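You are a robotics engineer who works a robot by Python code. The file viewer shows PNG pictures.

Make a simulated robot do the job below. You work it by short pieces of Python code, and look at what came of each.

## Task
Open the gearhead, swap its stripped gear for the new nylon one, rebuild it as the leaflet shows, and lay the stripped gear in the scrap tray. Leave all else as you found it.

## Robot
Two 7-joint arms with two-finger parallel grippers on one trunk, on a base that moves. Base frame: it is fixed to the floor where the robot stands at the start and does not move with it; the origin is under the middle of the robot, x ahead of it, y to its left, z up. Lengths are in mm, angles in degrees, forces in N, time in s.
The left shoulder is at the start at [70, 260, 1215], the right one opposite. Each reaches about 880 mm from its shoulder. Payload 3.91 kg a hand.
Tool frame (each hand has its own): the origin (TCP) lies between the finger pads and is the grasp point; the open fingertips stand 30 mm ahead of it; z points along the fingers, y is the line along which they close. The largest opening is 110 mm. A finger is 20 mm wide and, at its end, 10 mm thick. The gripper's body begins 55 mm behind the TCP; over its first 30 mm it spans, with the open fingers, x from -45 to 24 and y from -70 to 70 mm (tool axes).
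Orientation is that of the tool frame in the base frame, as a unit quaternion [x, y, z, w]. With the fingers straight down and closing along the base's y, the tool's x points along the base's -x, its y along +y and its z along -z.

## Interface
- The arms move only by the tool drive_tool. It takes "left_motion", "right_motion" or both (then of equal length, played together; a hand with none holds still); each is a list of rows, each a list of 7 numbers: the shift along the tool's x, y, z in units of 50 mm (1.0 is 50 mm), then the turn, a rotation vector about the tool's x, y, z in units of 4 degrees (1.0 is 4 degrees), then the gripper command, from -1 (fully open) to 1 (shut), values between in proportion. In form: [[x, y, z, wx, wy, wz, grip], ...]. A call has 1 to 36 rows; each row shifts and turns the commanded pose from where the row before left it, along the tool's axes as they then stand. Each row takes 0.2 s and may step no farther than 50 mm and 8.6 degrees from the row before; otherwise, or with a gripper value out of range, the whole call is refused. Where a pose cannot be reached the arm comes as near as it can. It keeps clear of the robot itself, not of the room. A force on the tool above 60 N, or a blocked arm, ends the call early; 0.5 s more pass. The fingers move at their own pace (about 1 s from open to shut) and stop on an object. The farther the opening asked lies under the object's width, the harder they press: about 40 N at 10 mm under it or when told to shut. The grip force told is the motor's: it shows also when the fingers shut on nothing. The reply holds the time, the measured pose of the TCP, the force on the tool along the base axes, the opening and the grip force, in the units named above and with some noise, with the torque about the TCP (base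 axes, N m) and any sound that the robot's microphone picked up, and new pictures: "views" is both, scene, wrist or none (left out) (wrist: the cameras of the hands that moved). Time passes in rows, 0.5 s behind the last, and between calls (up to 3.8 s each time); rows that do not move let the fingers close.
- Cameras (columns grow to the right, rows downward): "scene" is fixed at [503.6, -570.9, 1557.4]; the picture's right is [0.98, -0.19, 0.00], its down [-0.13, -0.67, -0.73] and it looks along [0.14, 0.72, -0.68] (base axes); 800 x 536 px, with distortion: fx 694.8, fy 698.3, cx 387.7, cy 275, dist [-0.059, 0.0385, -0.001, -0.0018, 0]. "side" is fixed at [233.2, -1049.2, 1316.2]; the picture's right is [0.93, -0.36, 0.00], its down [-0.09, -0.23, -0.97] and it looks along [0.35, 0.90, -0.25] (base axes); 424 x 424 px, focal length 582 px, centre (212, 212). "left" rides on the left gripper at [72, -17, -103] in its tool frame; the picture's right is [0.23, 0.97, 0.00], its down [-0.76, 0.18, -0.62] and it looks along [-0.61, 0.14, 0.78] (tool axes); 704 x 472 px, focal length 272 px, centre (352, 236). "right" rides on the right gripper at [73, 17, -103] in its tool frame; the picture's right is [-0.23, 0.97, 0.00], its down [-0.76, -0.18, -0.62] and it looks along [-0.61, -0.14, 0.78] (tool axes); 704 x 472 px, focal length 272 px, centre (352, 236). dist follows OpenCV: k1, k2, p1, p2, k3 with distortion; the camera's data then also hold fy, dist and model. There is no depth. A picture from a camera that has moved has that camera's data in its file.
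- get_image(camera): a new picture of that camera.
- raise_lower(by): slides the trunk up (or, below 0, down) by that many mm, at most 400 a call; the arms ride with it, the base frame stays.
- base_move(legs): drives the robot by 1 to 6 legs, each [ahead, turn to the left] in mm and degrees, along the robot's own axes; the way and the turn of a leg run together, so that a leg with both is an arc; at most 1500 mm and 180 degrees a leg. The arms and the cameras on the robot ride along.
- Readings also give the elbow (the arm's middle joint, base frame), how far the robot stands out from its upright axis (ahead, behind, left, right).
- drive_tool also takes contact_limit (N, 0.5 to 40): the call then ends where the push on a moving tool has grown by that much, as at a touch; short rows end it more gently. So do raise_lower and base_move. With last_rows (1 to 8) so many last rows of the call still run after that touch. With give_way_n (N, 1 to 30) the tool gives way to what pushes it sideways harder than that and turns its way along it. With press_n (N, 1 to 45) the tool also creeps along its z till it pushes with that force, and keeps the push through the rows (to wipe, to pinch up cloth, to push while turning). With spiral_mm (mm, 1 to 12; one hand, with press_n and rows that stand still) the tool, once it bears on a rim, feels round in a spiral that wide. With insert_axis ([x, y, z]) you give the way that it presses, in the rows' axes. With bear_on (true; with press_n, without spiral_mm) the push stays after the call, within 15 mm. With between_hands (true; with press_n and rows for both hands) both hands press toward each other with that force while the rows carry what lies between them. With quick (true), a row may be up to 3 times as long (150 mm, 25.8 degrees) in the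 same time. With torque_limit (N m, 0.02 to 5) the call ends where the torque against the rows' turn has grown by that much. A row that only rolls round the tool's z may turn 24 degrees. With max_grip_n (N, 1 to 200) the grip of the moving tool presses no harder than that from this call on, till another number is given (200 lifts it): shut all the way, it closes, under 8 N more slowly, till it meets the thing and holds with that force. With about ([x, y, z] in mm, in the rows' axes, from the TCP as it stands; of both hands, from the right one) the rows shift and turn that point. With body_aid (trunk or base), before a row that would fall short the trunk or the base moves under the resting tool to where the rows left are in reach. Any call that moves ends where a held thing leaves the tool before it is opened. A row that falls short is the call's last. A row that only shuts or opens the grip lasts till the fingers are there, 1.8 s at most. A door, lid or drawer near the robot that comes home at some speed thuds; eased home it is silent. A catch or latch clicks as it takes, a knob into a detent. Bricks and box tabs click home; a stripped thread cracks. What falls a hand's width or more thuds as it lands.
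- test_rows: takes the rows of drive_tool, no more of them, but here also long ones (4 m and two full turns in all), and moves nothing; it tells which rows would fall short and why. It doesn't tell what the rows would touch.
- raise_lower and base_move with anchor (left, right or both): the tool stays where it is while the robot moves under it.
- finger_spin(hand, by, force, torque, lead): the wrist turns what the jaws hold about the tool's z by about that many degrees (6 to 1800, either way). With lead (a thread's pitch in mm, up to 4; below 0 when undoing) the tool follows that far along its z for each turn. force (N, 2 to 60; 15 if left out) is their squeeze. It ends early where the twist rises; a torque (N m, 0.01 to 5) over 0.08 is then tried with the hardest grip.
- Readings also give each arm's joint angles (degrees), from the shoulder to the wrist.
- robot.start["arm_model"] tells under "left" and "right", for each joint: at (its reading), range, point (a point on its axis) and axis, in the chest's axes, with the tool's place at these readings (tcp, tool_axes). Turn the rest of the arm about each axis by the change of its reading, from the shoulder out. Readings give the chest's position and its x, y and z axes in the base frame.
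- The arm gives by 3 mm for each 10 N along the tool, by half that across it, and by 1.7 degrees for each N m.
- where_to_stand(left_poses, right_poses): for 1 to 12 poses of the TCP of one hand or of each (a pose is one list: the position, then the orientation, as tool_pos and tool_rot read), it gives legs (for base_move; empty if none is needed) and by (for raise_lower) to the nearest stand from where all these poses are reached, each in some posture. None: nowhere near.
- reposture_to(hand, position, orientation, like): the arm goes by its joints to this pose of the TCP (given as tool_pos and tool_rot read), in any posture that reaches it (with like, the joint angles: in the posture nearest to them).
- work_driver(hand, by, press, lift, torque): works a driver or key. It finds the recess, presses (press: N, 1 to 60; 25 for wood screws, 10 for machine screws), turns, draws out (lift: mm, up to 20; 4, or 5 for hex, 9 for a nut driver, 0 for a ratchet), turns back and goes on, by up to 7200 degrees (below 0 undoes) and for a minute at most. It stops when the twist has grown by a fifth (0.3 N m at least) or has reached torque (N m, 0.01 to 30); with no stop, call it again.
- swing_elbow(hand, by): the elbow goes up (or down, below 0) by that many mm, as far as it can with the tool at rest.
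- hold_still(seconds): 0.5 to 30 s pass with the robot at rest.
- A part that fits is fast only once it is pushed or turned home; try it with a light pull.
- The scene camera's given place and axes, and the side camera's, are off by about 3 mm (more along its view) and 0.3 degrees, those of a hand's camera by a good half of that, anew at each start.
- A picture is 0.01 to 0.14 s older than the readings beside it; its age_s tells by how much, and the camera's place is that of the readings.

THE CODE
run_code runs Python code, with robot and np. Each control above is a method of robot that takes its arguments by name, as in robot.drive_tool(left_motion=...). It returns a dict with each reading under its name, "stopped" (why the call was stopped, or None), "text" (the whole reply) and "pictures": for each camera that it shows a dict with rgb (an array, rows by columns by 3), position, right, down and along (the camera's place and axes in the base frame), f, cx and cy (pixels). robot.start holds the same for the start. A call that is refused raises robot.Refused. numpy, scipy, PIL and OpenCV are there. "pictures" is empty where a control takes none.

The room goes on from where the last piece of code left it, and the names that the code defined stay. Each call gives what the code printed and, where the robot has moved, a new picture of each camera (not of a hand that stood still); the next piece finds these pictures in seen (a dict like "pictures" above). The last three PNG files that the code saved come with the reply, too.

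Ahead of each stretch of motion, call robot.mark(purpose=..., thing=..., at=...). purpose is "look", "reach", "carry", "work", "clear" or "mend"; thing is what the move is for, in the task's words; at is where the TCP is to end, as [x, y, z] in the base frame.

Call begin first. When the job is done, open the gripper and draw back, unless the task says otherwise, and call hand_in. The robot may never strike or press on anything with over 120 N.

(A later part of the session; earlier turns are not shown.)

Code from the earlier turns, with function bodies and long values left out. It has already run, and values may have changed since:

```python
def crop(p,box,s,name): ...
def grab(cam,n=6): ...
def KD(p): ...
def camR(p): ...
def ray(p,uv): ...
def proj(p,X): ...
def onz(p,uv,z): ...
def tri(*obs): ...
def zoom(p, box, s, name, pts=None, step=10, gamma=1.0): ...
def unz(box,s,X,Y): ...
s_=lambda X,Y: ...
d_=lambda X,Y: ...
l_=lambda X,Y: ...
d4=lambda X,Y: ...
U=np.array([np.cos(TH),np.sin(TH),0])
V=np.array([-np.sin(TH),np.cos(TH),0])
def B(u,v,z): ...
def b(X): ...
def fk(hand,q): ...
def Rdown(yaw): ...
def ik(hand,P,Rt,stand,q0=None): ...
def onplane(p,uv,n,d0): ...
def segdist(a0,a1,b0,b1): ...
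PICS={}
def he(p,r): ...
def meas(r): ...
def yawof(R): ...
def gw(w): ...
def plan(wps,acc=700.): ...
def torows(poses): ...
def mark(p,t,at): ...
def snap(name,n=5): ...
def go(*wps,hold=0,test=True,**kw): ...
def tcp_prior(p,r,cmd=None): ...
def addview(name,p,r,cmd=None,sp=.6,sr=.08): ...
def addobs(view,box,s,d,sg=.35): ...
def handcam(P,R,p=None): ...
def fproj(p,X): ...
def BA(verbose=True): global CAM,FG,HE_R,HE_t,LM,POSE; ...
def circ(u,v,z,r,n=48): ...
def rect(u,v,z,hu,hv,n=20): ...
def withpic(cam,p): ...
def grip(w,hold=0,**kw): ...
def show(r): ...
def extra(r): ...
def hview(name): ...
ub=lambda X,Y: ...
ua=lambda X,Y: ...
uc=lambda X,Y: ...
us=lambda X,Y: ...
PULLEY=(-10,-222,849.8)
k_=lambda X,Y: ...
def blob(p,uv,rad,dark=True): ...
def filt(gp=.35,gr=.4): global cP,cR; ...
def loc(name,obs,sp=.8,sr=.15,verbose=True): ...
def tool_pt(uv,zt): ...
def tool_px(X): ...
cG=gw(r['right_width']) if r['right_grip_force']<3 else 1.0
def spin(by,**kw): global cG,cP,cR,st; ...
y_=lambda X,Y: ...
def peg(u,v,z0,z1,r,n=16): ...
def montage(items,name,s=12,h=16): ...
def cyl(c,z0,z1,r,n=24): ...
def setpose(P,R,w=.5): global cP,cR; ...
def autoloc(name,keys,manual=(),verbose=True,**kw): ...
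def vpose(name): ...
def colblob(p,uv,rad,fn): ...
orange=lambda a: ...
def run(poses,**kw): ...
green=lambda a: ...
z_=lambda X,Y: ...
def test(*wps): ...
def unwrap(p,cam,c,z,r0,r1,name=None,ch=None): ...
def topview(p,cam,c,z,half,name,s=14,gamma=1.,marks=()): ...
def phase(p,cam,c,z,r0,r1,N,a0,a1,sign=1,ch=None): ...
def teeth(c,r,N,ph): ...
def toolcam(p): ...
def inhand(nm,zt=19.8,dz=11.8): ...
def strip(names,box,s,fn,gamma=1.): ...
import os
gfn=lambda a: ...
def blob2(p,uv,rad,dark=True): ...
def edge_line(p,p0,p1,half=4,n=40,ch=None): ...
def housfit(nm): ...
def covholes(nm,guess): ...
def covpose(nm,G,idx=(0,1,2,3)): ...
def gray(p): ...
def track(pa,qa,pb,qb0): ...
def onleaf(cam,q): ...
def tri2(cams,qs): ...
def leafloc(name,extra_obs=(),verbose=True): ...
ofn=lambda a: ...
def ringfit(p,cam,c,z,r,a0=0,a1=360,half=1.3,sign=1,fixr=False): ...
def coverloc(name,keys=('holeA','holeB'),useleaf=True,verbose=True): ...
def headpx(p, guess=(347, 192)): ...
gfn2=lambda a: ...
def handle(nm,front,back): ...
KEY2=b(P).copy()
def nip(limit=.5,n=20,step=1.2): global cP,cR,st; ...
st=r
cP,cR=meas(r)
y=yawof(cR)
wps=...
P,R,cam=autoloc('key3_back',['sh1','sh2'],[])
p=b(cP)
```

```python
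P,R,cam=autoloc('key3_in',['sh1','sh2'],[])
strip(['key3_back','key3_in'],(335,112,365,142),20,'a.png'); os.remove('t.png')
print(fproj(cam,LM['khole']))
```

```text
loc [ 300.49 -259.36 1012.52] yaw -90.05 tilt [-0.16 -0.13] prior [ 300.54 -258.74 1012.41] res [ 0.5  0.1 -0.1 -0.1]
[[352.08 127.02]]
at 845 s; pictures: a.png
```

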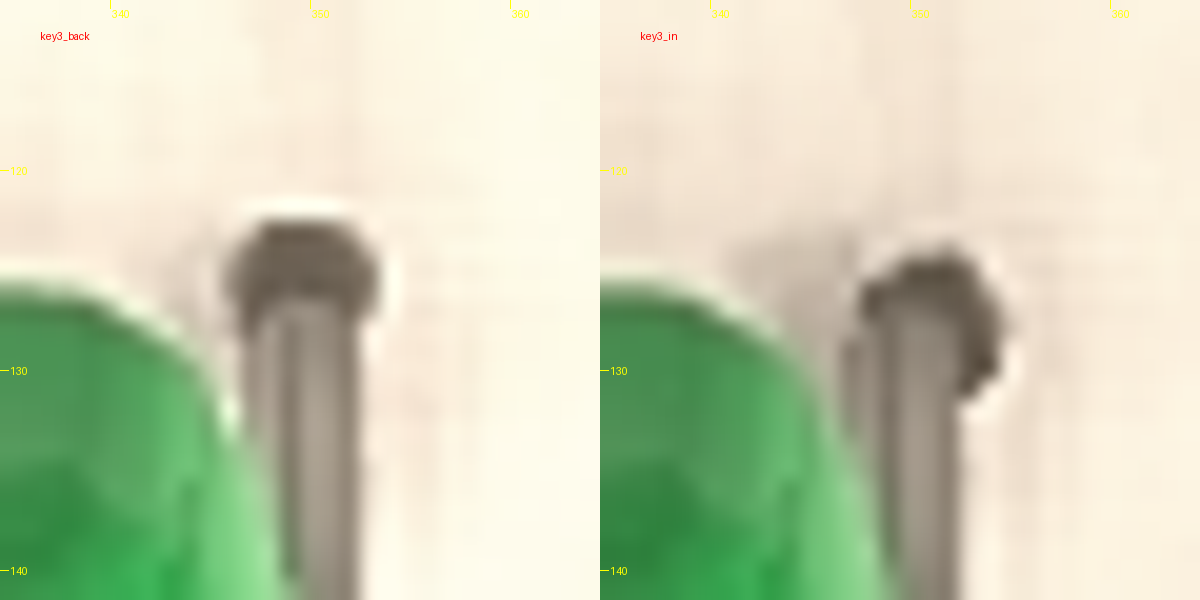

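```python
cP=P.copy(); p=b(cP)
mark('carry','hex key',(p[0]+.4,p[1]-1.5,963.4))
r=go(dict(p=(p[0]+.4,p[1]-1.5,p[2]+.6),v=8,keep=True),dict(p=(p[0]+.4,p[1]-1.5,p[2]-6),v=12,keep=True),dict(p=(p[0]+.2,p[1]-1.5,963.2),v=25,keep=True),contact_limit=6)
snap('key3_in')
strip(['key2_grip','key3_in'],(250,20,470,260),3,'a.png'); os.remove('t.png')
```

```text
t=848.5 stop=None uvz [ 301.4  -261.77  964.4 ] yaw -90.1 tilt [-0.02 -0.11] F [ 0.58 -0.44  3.2 ] M [-0.04  0.05 -0.01] w 17.3 g 40.2 q [  85.   46. -123.   50.  -58.   19.  -55.]
   rows 13 meas-cmd [ 0.71 -0.91  1.2 ] rot [-0.11  0.02 -0.08] cmd [ 300.69 -260.86  963.2 ]
at 848 s; pictures: scene, right, side, a.png
```

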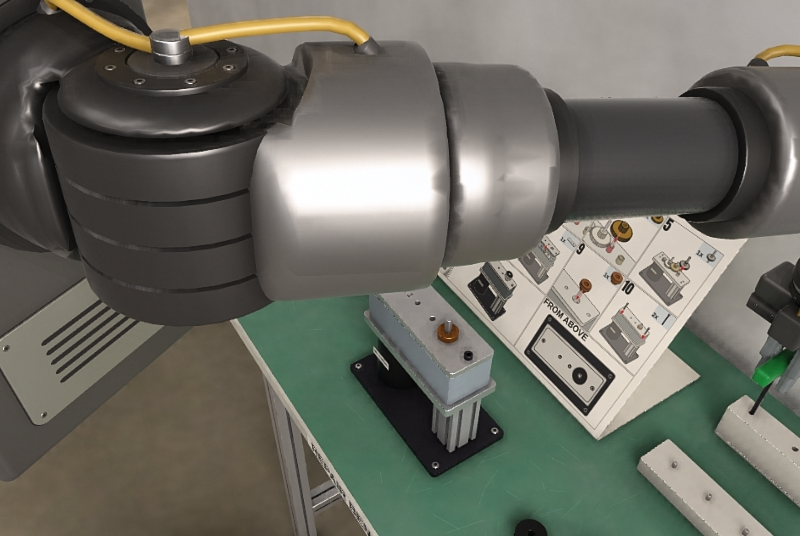

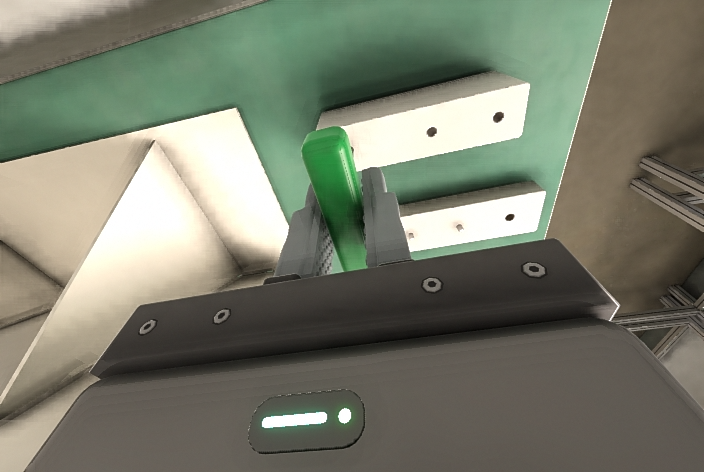

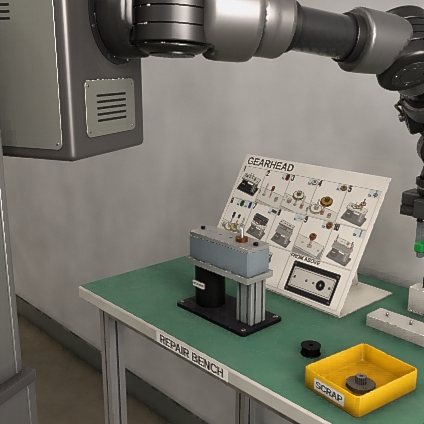

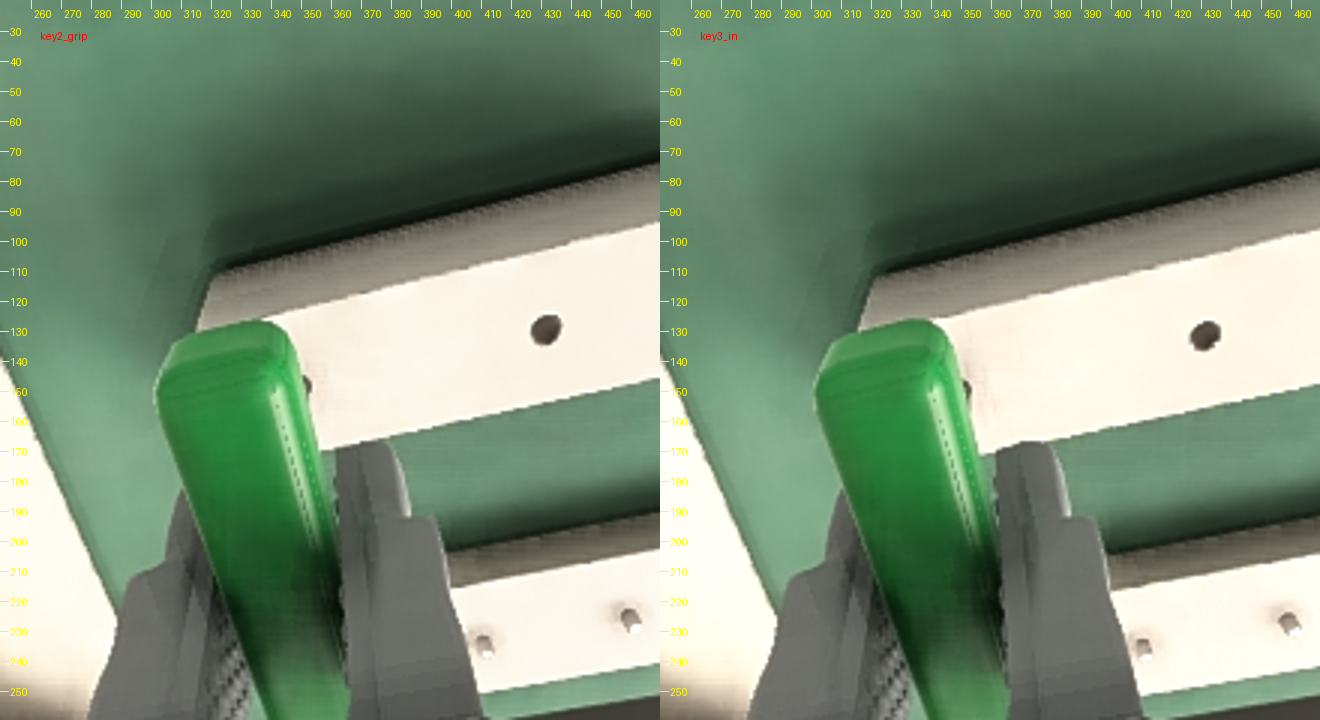

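```python
p=b(cP)
mark('clear','hex key',(p[0],p[1],1015))
r=grip(36)
snap('key3_rel')
wps=[dict(p=(p[0],p[1],1025),r=22,w=36),dict(p=(170,-262,1010),yaw=-80,r=60,w=50),dict(p=(-10,-222,940),yaw=0,r=40),dict(p=(-10.4,-221.8,885),v=140)]
test(*wps)
mark('reach','pulley',(-10.4,-221.8,885))
r=go(*wps,hold=1)
snap('pul2_pre')
sc=grab('scene',6); zoom(sc,(700,320,800,440),6,'a.png'); zoom(robot.start['pictures']['scene'],(700,320,800,440),6,'b.png')
```

```text
t=849.2 stop=None uvz [ 300.85 -262.62  961.4 ] yaw -89.9 tilt [-0.23  0.04] F [-0.26  0.11  0.68] M [-0.03  0.01 -0.02] w 36.3 g 0.0 q [  84.   46. -123.   50.  -58.   20.  -55.]
   rows 1 meas-cmd [ 0.16 -1.77 -1.8 ] rot [0.04 0.23 0.15] cmd [ 300.69 -260.86  963.2 ]
18 every row is in reach
t=853.2 stop=None uvz [  -9.5  -223.41  885.9 ] yaw -0.1 tilt [-0.22  0.12] F [ 0.15 -0.17  0.7 ] M [-0.01 -0.01 -0.01] w 50.4 g 0.0 q [  70.   65. -122.  119.  -46.  -30. -111.]
   rows 19 meas-cmd [ 0.9  -1.61  0.9 ] rot [ 0.12  0.22 -0.11] cmd [ -10.4 -221.8  885. ]
at 853 s; pictures: scene, right, side, a.png, b.png
```

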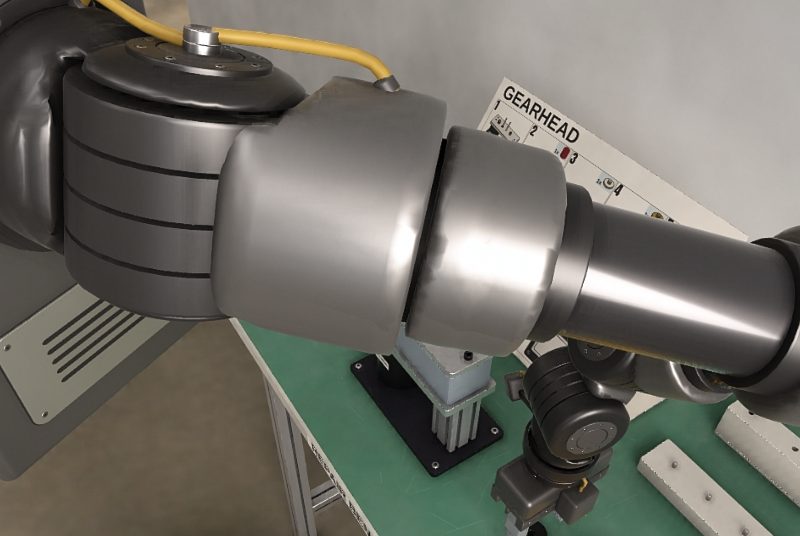

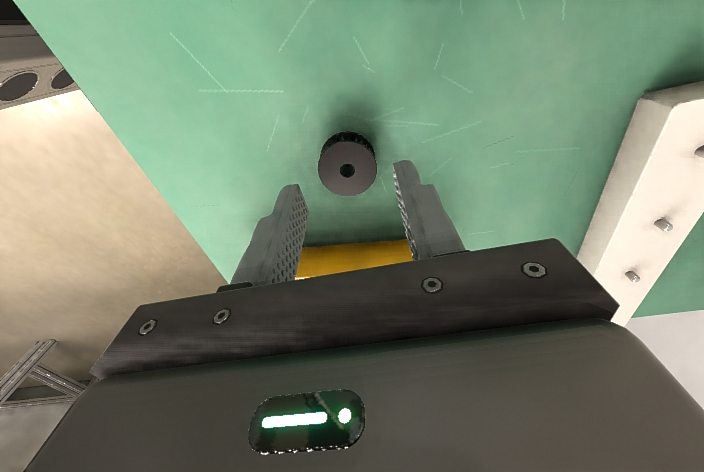

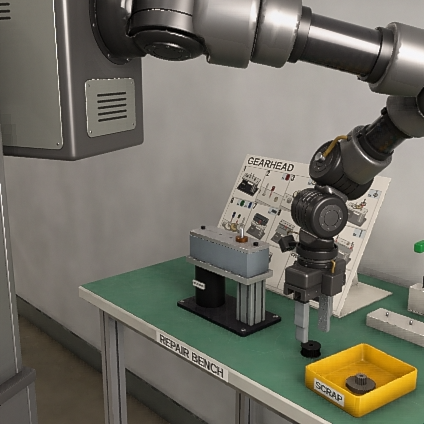

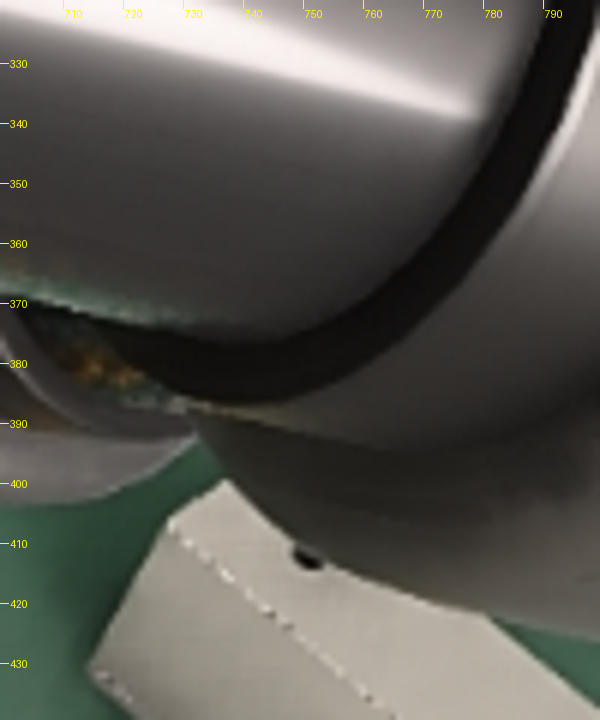

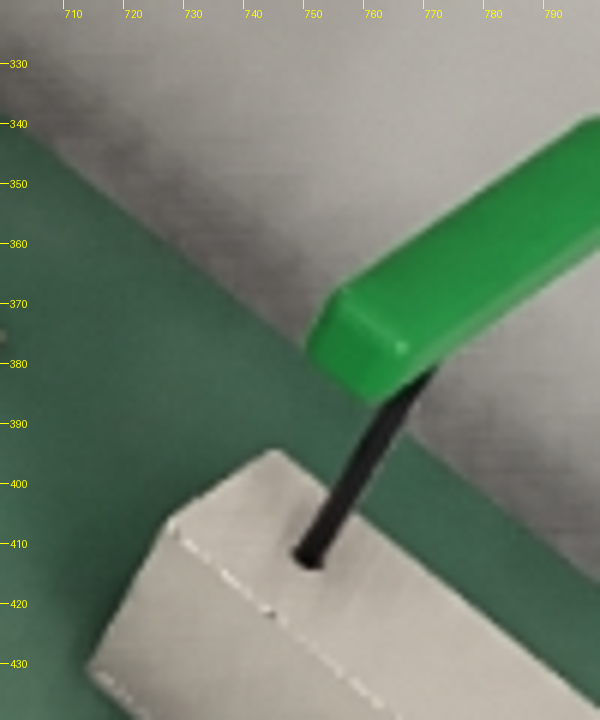

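```python
strip(['pulley_open','pulley_grip','pulley_up'],(295,120,405,235),4,'a.png',gamma=.7)
strip(['pulley_down','pulley_rel','pul2_pre'],(295,120,405,235),4,'b.png',gamma=.7); os.remove('t.png')
```

```text
at 853 s; pictures: a.png, b.png
```

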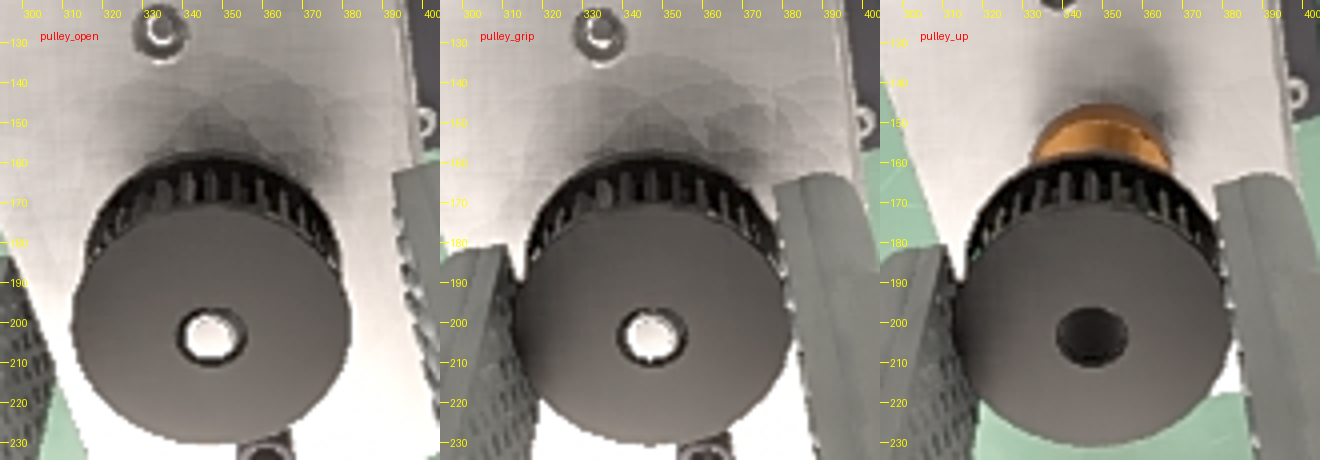

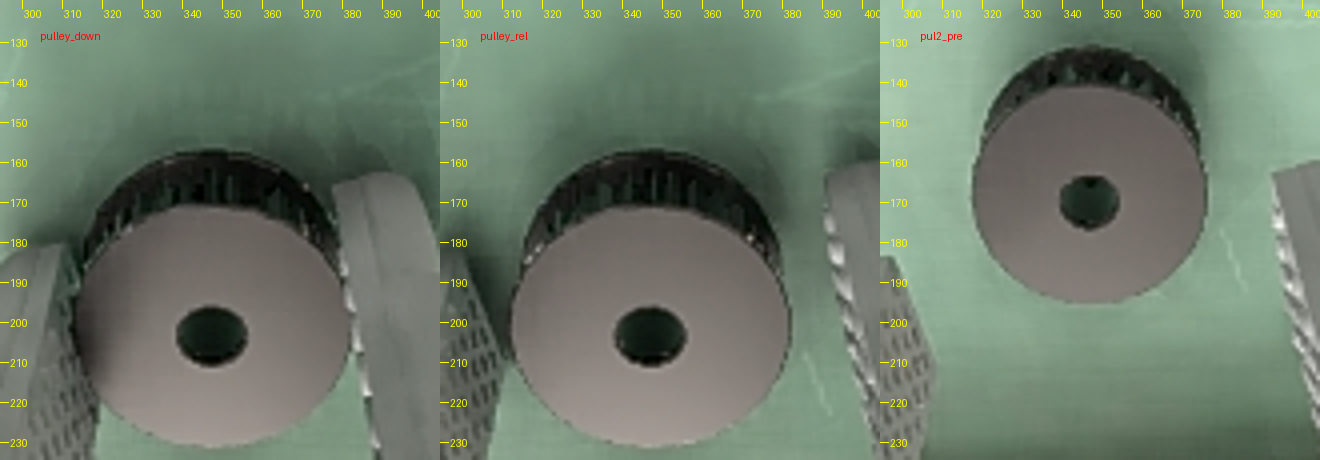

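```python
h0=blob(PICS['pulley_down'][0],(347.3,203.4),12); h1=blob(PICS['pul2_pre'][0],(346.8,169.9),10.5)
Pv,Rv=vpose('pul2_pre'); Pd,Rd=vpose('pulley_down')
t0=tool_pt(h0,14.5); zt=14.5+b(Pv)[2]-b(Pd)[2]; t1=tool_pt(h1,zt)
print(h0,h1,t0,t1,b(Pv),b(Pd),b(Pd+Rd@t0),b(Pv+Rv@t1))
setpose(cP+.7*(Pv-cP),Rv)
c=b(Pv+Rv@t1); tgt=(c[0]-t0[1],c[1]-t0[0],850.8); print(tgt)
mark('reach','pulley',tgt)
r=go(dict(p=(tgt[0],tgt[1],868),v=90,r=6),dict(p=tgt,v=50),hold=1)
snap('pul2_open'); h2=blob(PICS['pul2_open'][0],(347.3,203.4),12); print(h2,tool_pt(h2,15.5),b(vpose('pul2_open')[0]))
strip(['pulley_rel','pul2_open'],(285,120,415,235),5,'b.png',gamma=.7); os.remove('t.png')
```

```text
[347.49 203.59] [346.82 170.1 ] [ 0.12 -0.08 14.5 ] [ 1.68 -0.58 50.53] [ -10.03 -223.8   886.  ] [ -10.78 -221.79  849.97] [ -10.91 -221.65  835.47] [ -10.79 -222.01  835.48]
(np.float64(-10.710011629969827), np.float64(-222.13665469478235), 850.8)
t=854.4 stop=None uvz [ -10.3  -222.99  850.1 ] yaw -0.1 tilt [-0.22  0.12] F [-0.13 -0.06 -0.6 ] M [-0.01 -0.01  0.03] w 50.4 g 0.0 q [  64.   62. -122.  113.  -40.  -30. -115.]
   rows 5 meas-cmd [ 0.41 -0.85 -0.7 ] rot [ 0.12  0.22 -0.07] cmd [ -10.71 -222.14  850.8 ]
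[349.4  201.75] [ 0.37  0.97 15.5 ] [ -11.28 -222.78  850.17]
at 854 s; pictures: scene, right, side, b.png
```

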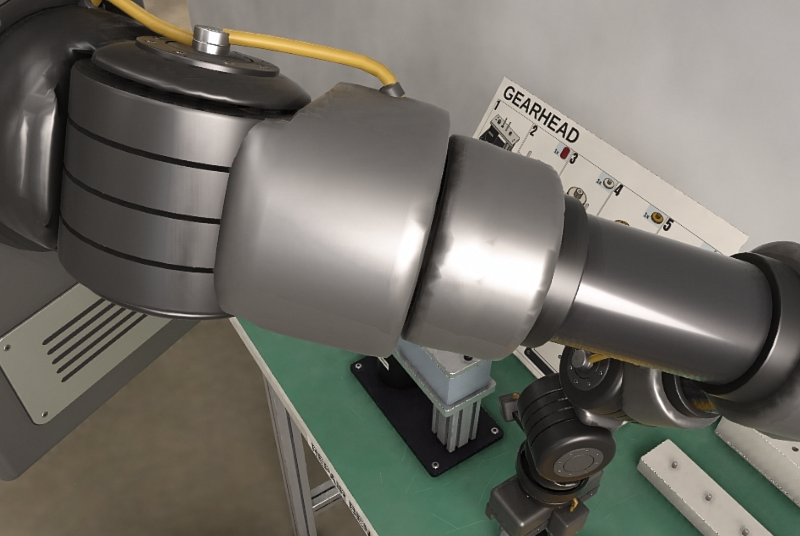

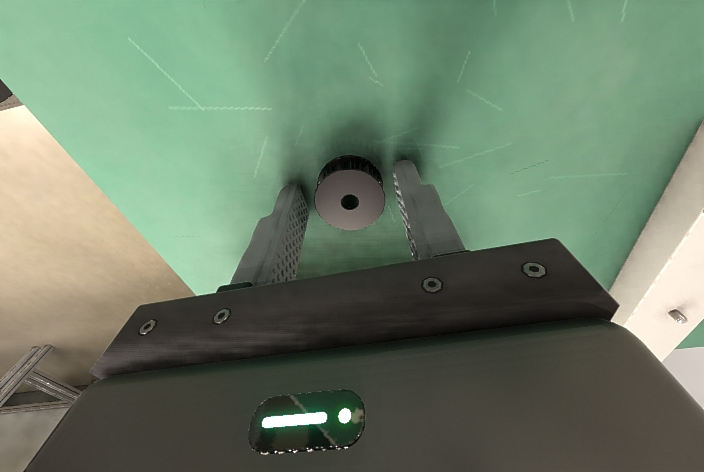

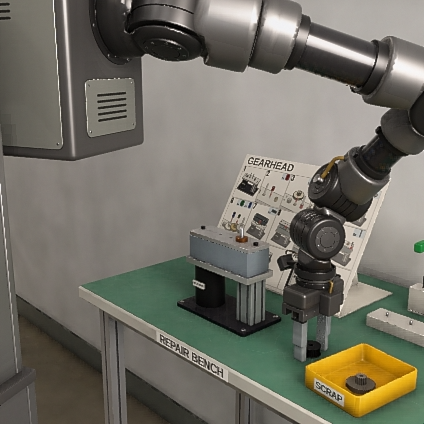

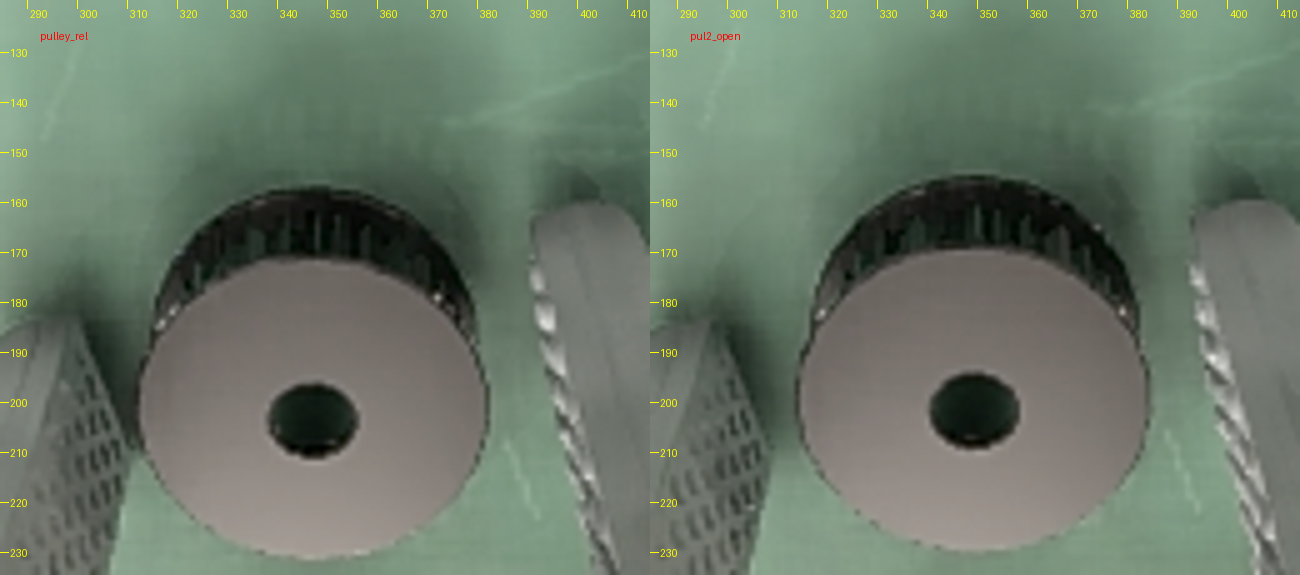

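```python
r=grip(0,max_grip_n=200)
snap('pul2_grip'); h2=blob(PICS['pul2_grip'][0],(347.3,202.4),12); tP=tool_pt(h2,14.8); print(h2,tP)
assert 33<r['right_width']<36.5
p=b(cP); SH=(-0.89-tP[1],-37.78-tP[0])
wps=[dict(p=(p[0],p[1],p[2]+30),r=10,v=150),dict(p=(2,-205,1058),r=70),dict(p=(SH[0],SH[1],1060),r=14),dict(p=(SH[0],SH[1],1044),v=60)]
test(*wps)
mark('carry','pulley',(SH[0],SH[1],1044))
r=go(*wps,hold=1)
snap('pul2_over')
P,R,cam=coverloc('pul2_over')
h3=blob(PICS['pul2_over'][0],(347.3,202.4),12); tP=tool_pt(h3,14.8); print(h3,tP)
print('bore bottom',b(P+R@np.array([tP[0],tP[1],30.8])))
strip(['pulley_up','pul2_over'],(285,60,415,235),5,'b.png',gamma=.7); os.remove('t.png')
sd=grab('side',8); zoom(sd,(220,195,270,258),12,'a.png')
```

```text
t=855.5 stop=None uvz [  -9.9  -223.04  850.2 ] yaw 0.3 tilt [-0.06  0.09] F [-0.   -0.42  0.21] M [ 0.   -0.04  0.02] w 35.2 g 40.0 q [  64.   62. -122.  113.  -40.  -30. -116.]
   rows 1 meas-cmd [ 0.81 -0.9  -0.6 ] rot [0.09 0.06 0.34] cmd [ -10.71 -222.14  850.8 ]
[346.9  202.37] [ 0.72 -0.25 14.8 ]
12 every row is in reach
t=858.3 stop=None uvz [  -0.12  -39.67 1044.6 ] yaw 0.3 tilt [-0.16  0.03] F [ 1.08  0.01 -0.2 ] M [ 0.   -0.02  0.  ] w 35.2 g 39.4 q [  96.   36. -117.  133.  -69.  -12.  -62.]
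   rows 13 meas-cmd [ 0.52 -1.17  0.6 ] rot [0.03 0.16 0.34] cmd [  -0.64  -38.5  1044.  ]
pul2_over leafloc [  -0.93  -39.39 1043.9 ] yaw 0.36 tilt [-0.23  0.03] n 23 rms 0.54 prior [  -0.48  -39.64 1044.6 ]
   holeA [0.09 0.26] r 3.44
   holeB [0.03 0.45] r 3.33
pul2_over leafloc [  -0.84  -39.73 1044.17] yaw 0.42 tilt [-0.29  0.08] n 23 rms 0.55 prior [  -0.48  -39.64 1044.6 ]
[346.91 202.3 ] [ 0.76 -0.23 14.8 ]
bore bottom [  -1.24  -38.93 1013.37]
at 858 s; pictures: scene, right, side, b.png, a.png
```

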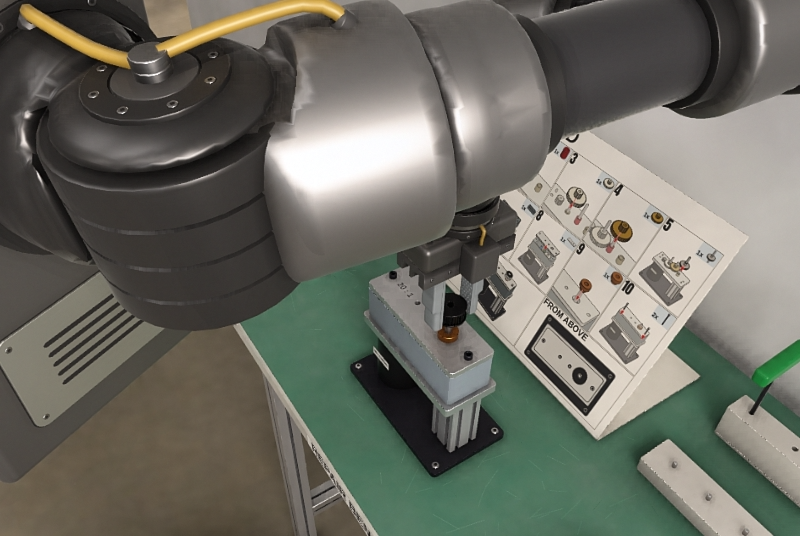

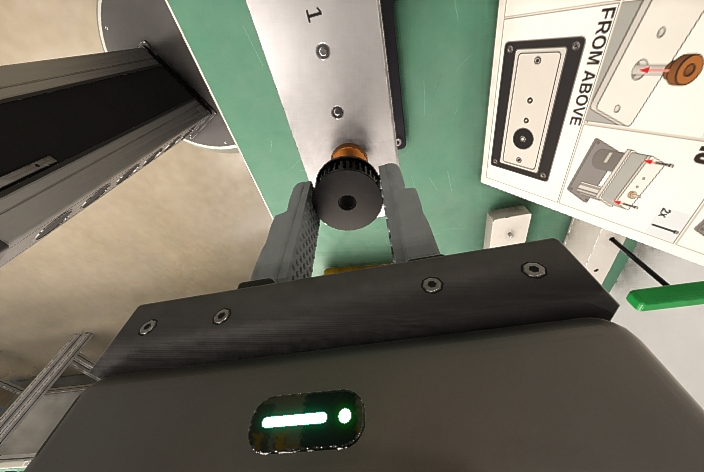

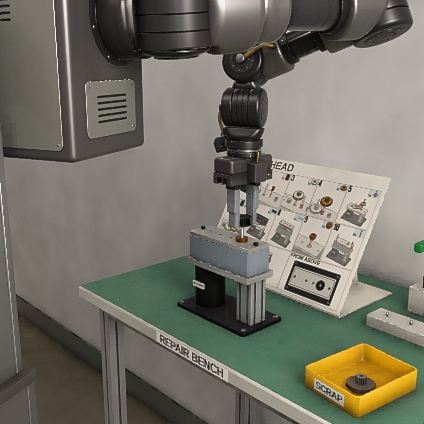

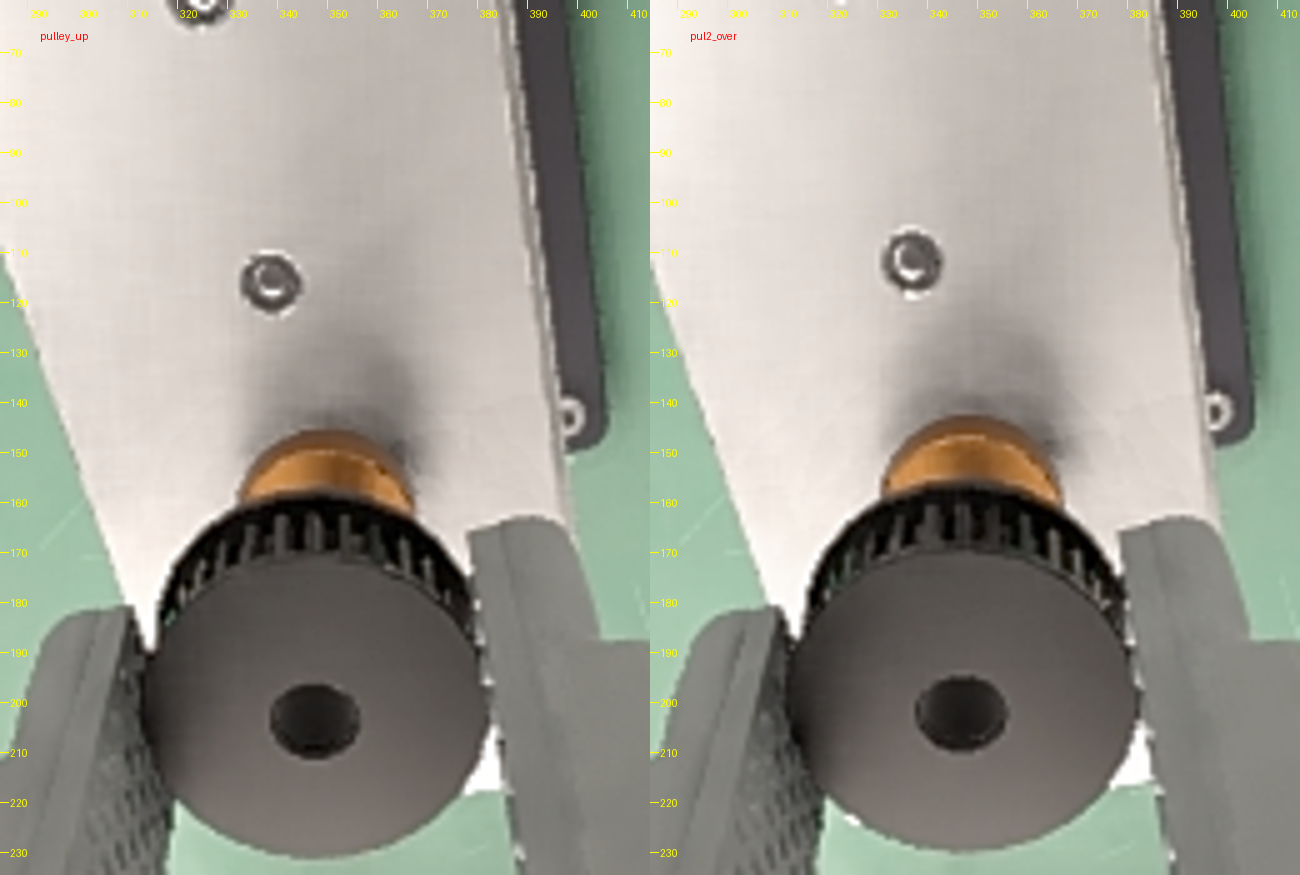

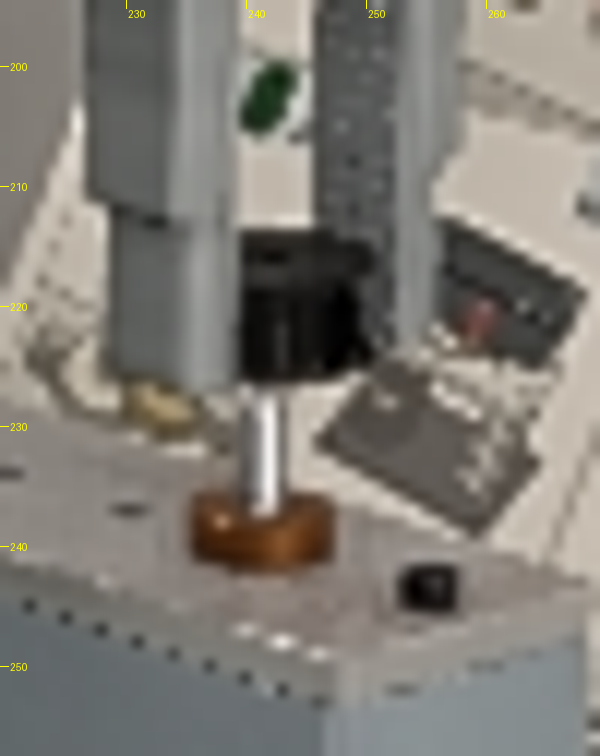

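```python
for n,uv in (('pulley_open',(347.2,203.3)),('pulley_grip',(347.5,203.3))):
    P_,R_,cam_=coverloc(n,verbose=False)
    q,c,rr=ringfit(PICS[n][0],cam_,(-.9,-37.8),1007.0,4.5,sign=1,half=.8)
    q2,c2,rr2=ringfit(PICS[n][0],cam_,(-.9,-37.8),1007.0,17.6,a0=200,a1=340,sign=1,half=1.2,fixr=True)
    print(n,b(P_),c,rr,c2,rr2)
P,R,cam=coverloc('pul2_over',verbose=False)
z=b(P)[2]-14.8
print(ringfit(PICS['pul2_over'][0],cam,(-1.2,-38.9),z,4.5,sign=1,half=.8), ringfit(PICS['pul2_over'][0],cam,(-1.2,-38.9),z,17.6,a0=200,a1=340,half=1.2,fixr=True))
print(b(LM['shaft2']),b(LM['holeC']))
```

```text
pulley_open [  -0.32  -37.87 1021.86] [ -0.63 -38.15] 4.588654282411204 [ -0.65 -38.05] 17.600409223216776
pulley_grip [  -0.41  -37.62 1021.52] [ -0.53 -37.73] 4.58756363143033 [ -0.5  -37.63] 17.60001183189739
(array([346.83, 202.5 ]), array([ -1.23, -39.07]), np.float64(4.561944994981696)) (array([347.05, 202.56]), array([ -1.13, -39.13]), np.float64(17.600148974371436))
[  -0.89  -37.78 1007.37] [ -0.6  -38.05 981.3 ]
at 858 s; pictures: none, as the robot has not moved
```

```python
setpose(cP+.8*(P-cP),R)
tg=b(P)[:2]+np.array([.55,1.15]); print(b(cP),tg)
mark('carry','pulley',(tg[0],tg[1],1021.5))
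r=go(dict(p=(tg[0],tg[1],1041),v=12),dict(p=(tg[0],tg[1],1021.5),v=12),contact_limit=7)
snap('pul2_in')
P,R,cam=coverloc('pul2_in')
z=b(P)[2]-14.8
print(ringfit(PICS['pul2_in'][0],cam,(-.7,-38),z,17.6,a0=200,a1=340,half=1.2,fixr=True))
strip(['pulley_grip','pul2_in'],(285,100,415,235),5,'b.png',gamma=.7); os.remove('t.png')
```

```text
[  -0.8   -39.48 1044.14] [ -0.29 -38.58]
t=860.9 stop=None uvz [  -0.89  -38.62 1022.9 ] yaw 0.5 tilt [-0.25 -0.04] F [ 0.32 -0.02  0.9 ] M [ 0.    0.01 -0.01] w 35.2 g 39.5 q [  93.   36. -118.  131.  -68.  -15.  -64.]
   rows 10 meas-cmd [-0.59 -0.03  1.4 ] rot [-0.04  0.25  0.27] cmd [  -0.29  -38.58 1021.5 ]
pul2_in leafloc [  -1.65  -38.9  1022.15] yaw 0.42 tilt [-0.25  0.02] n 22 rms 0.64 prior [  -1.27  -39.2  1022.81]
   holeA [0.41 0.36] r 3.51
   holeB [0.35 0.47] r 3.30
pul2_in leafloc [  -1.88  -39.27 1022.46] yaw 0.52 tilt [-0.25  0.09] n 22 rms 0.66 prior [  -1.27  -39.2  1022.81]
(array([347.26, 202.24]), array([ -2.01, -38.5 ]), np.float64(17.600490105387347))
at 861 s; pictures: scene, right, side, b.png
```

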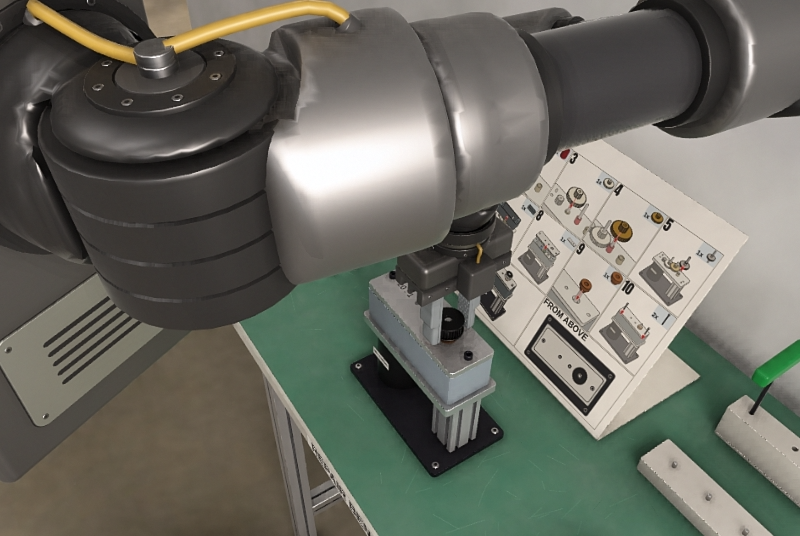

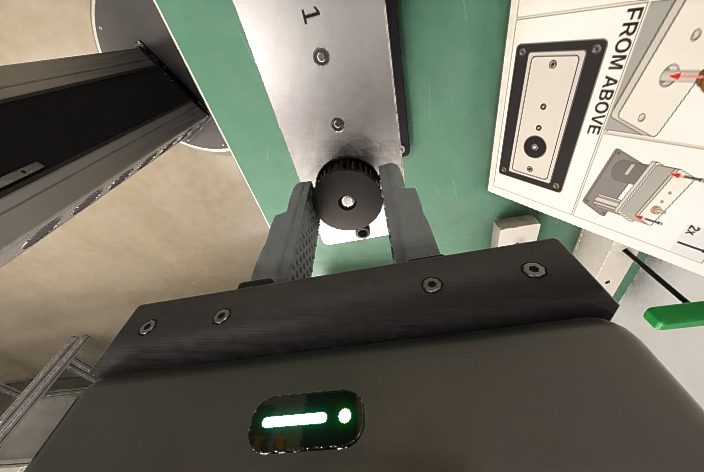

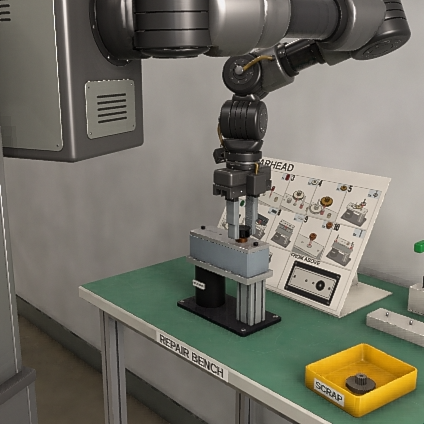

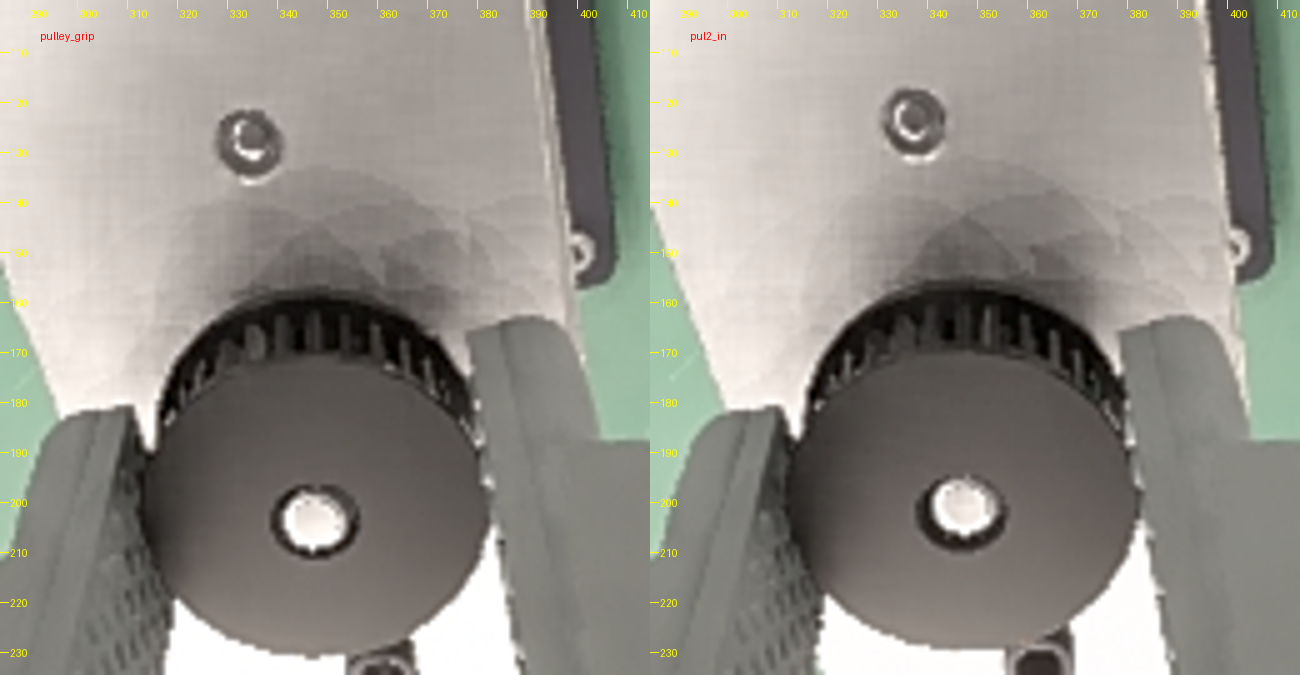

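```python
mark('work','pulley',(-.7,-38.7,1021))
Pn=cP+1.1*U+.5*V
r=run([(Pn,cR,cG)]*12,press_n=30,resync=True)
print([l for l in r['text'].split('\n') if 'sound' in l or 'heard' in l or 'press' in l])
snap('pul2_press')
P,R,cam=coverloc('pul2_press')
h3=blob(PICS['pul2_press'][0],(347.3,202.4),12)
strip(['pulley_grip','pul2_press'],(285,100,415,235),5,'b.png',gamma=.7); os.remove('t.png')
```

```text
t=863.4 stop=None uvz [  -0.18  -37.07 1020.4 ] yaw 0.5 tilt [0.15 0.38] F [ 1.02 -2.63 27.29] M [ 0.02 -0.02  0.03] w 35.1 g 39.2 q [  92.   36. -118.  130.  -68.  -15.  -65.]
   rows 12 meas-cmd [-0.98  1.01 -1.1 ] rot [ 0.38 -0.15  0.27] cmd [  -0.18  -37.07 1020.4 ]
   TEXT ['heard: snap']
['heard: snap']
pul2_press leafloc [  -1.09  -37.57 1019.97] yaw 0.49 tilt [0.14 0.31] n 22 rms 0.60 prior [  -0.73  -37.35 1020.32]
   holeA [0.39 0.58] r 3.54
   holeB [0.22 0.63] r 3.40
pul2_press leafloc [  -1.26  -38.17 1020.13] yaw 0.61 tilt [0.15 0.39] n 24 rms 0.67 prior [  -0.73  -37.35 1020.32]
at 863 s; pictures: scene, side, b.png
```

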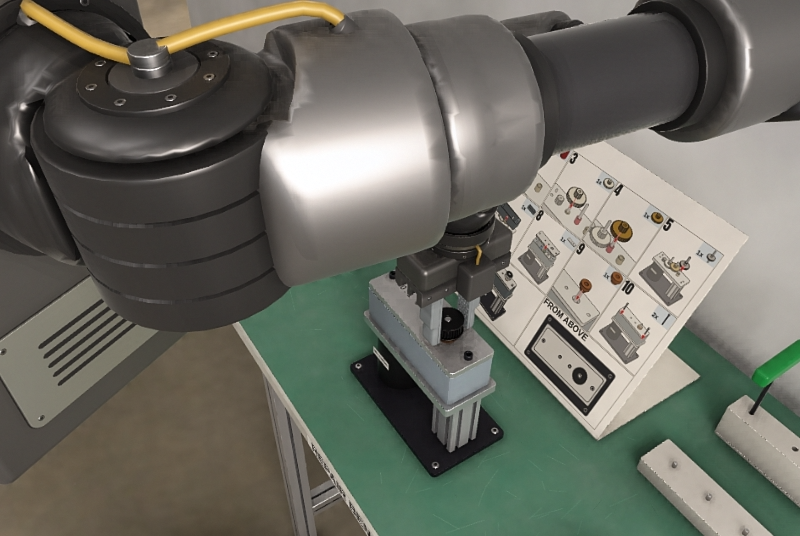

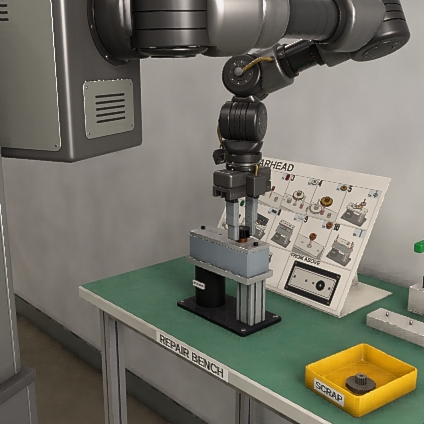

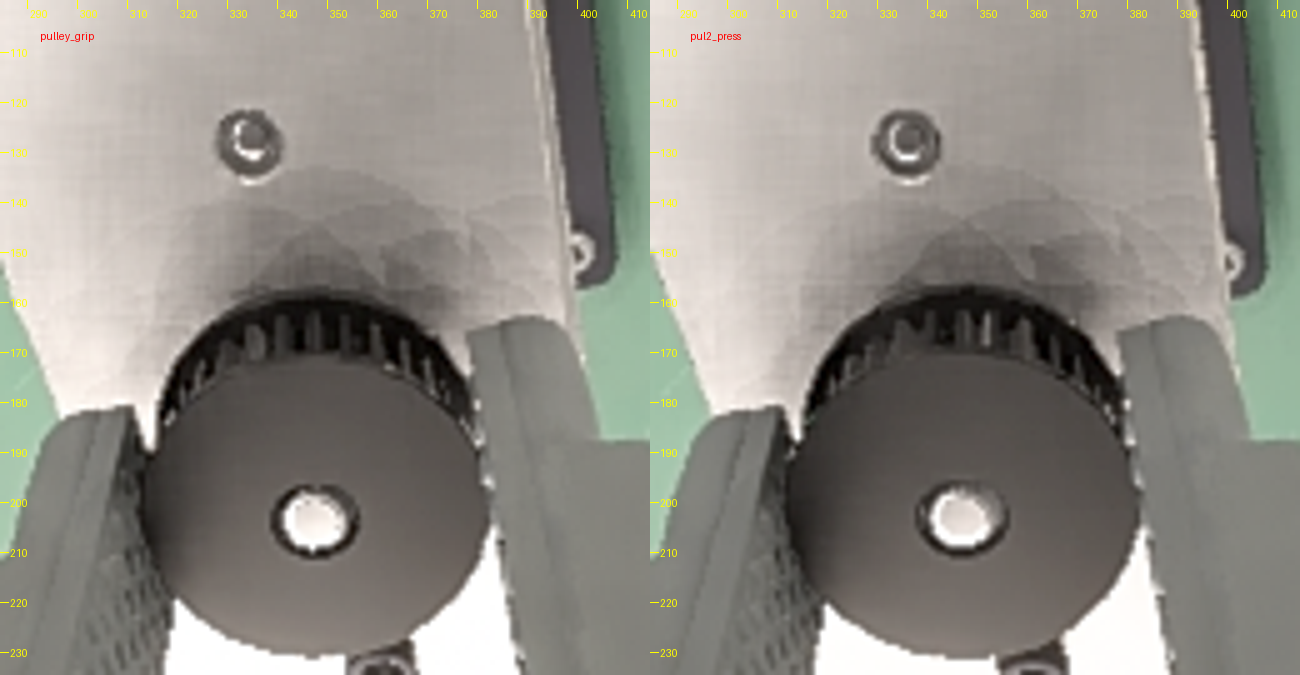

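```python
print(st['right_force'],st.get('right_mean force'))
mark('work','pulley',tuple(b(cP)+np.array([0,0,3])))
P0=cP.copy()
r=run([(P0+np.array([0,0,.45*k]),cR,cG) for k in range(1,9)]+[(P0+np.array([0,0,3.6]),cR,cG)]*2,contact_limit=6,resync=True)
print(r['right_force'])
snap('pul2_pull')
P,R,cam=coverloc('pul2_pull')
strip(['pul2_press','pul2_pull'],(285,100,415,235),5,'b.png',gamma=.7); os.remove('t.png')
```

```text
[0.9, -2.2, 28.5] [1.91, -2.08, 27.29]
t=864.4 stop=stopped in row 2 (right hand): the force on the tool changed by as much as was asked; the commanded pose now lies on the row's line, as far along as the tool got uvz [   1.05  -37.76 1020.  ] yaw 0.5 tilt [-0.1   0.35] F [-0.99 -0.9   1.5 ] M [-0.    0.04  0.02] w 35.1 g 39.2 q [  92.   36. -117.  131.  -68.  -15.  -65.]
   rows 10 meas-cmd [ 1.23 -0.69 -4.  ] rot [-0.04  0.25  0.  ] cmd [   1.05  -37.76 1020.  ]
   TEXT ["stopped in row 2 (right hand): the force on the tool changed by as much as was asked; the commanded pose now lies on the row's line, as far along as the tool got"]
[-0.6, -1.2, 1.5]
pul2_pull leafloc [  -0.08  -37.96 1019.62] yaw 0.51 tilt [-0.13  0.32] n 23 rms 0.62 prior [   0.33  -37.94 1020.03]
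   holeA [0.32 0.49] r 3.46
   holeB [0.3  0.71] r 3.41
pul2_pull leafloc [  -0.18  -38.5  1020.07] yaw 0.63 tilt [-0.18  0.41] n 23 rms 0.63 prior [   0.33  -37.94 1020.03]
at 864 s; pictures: scene, side, b.png
```

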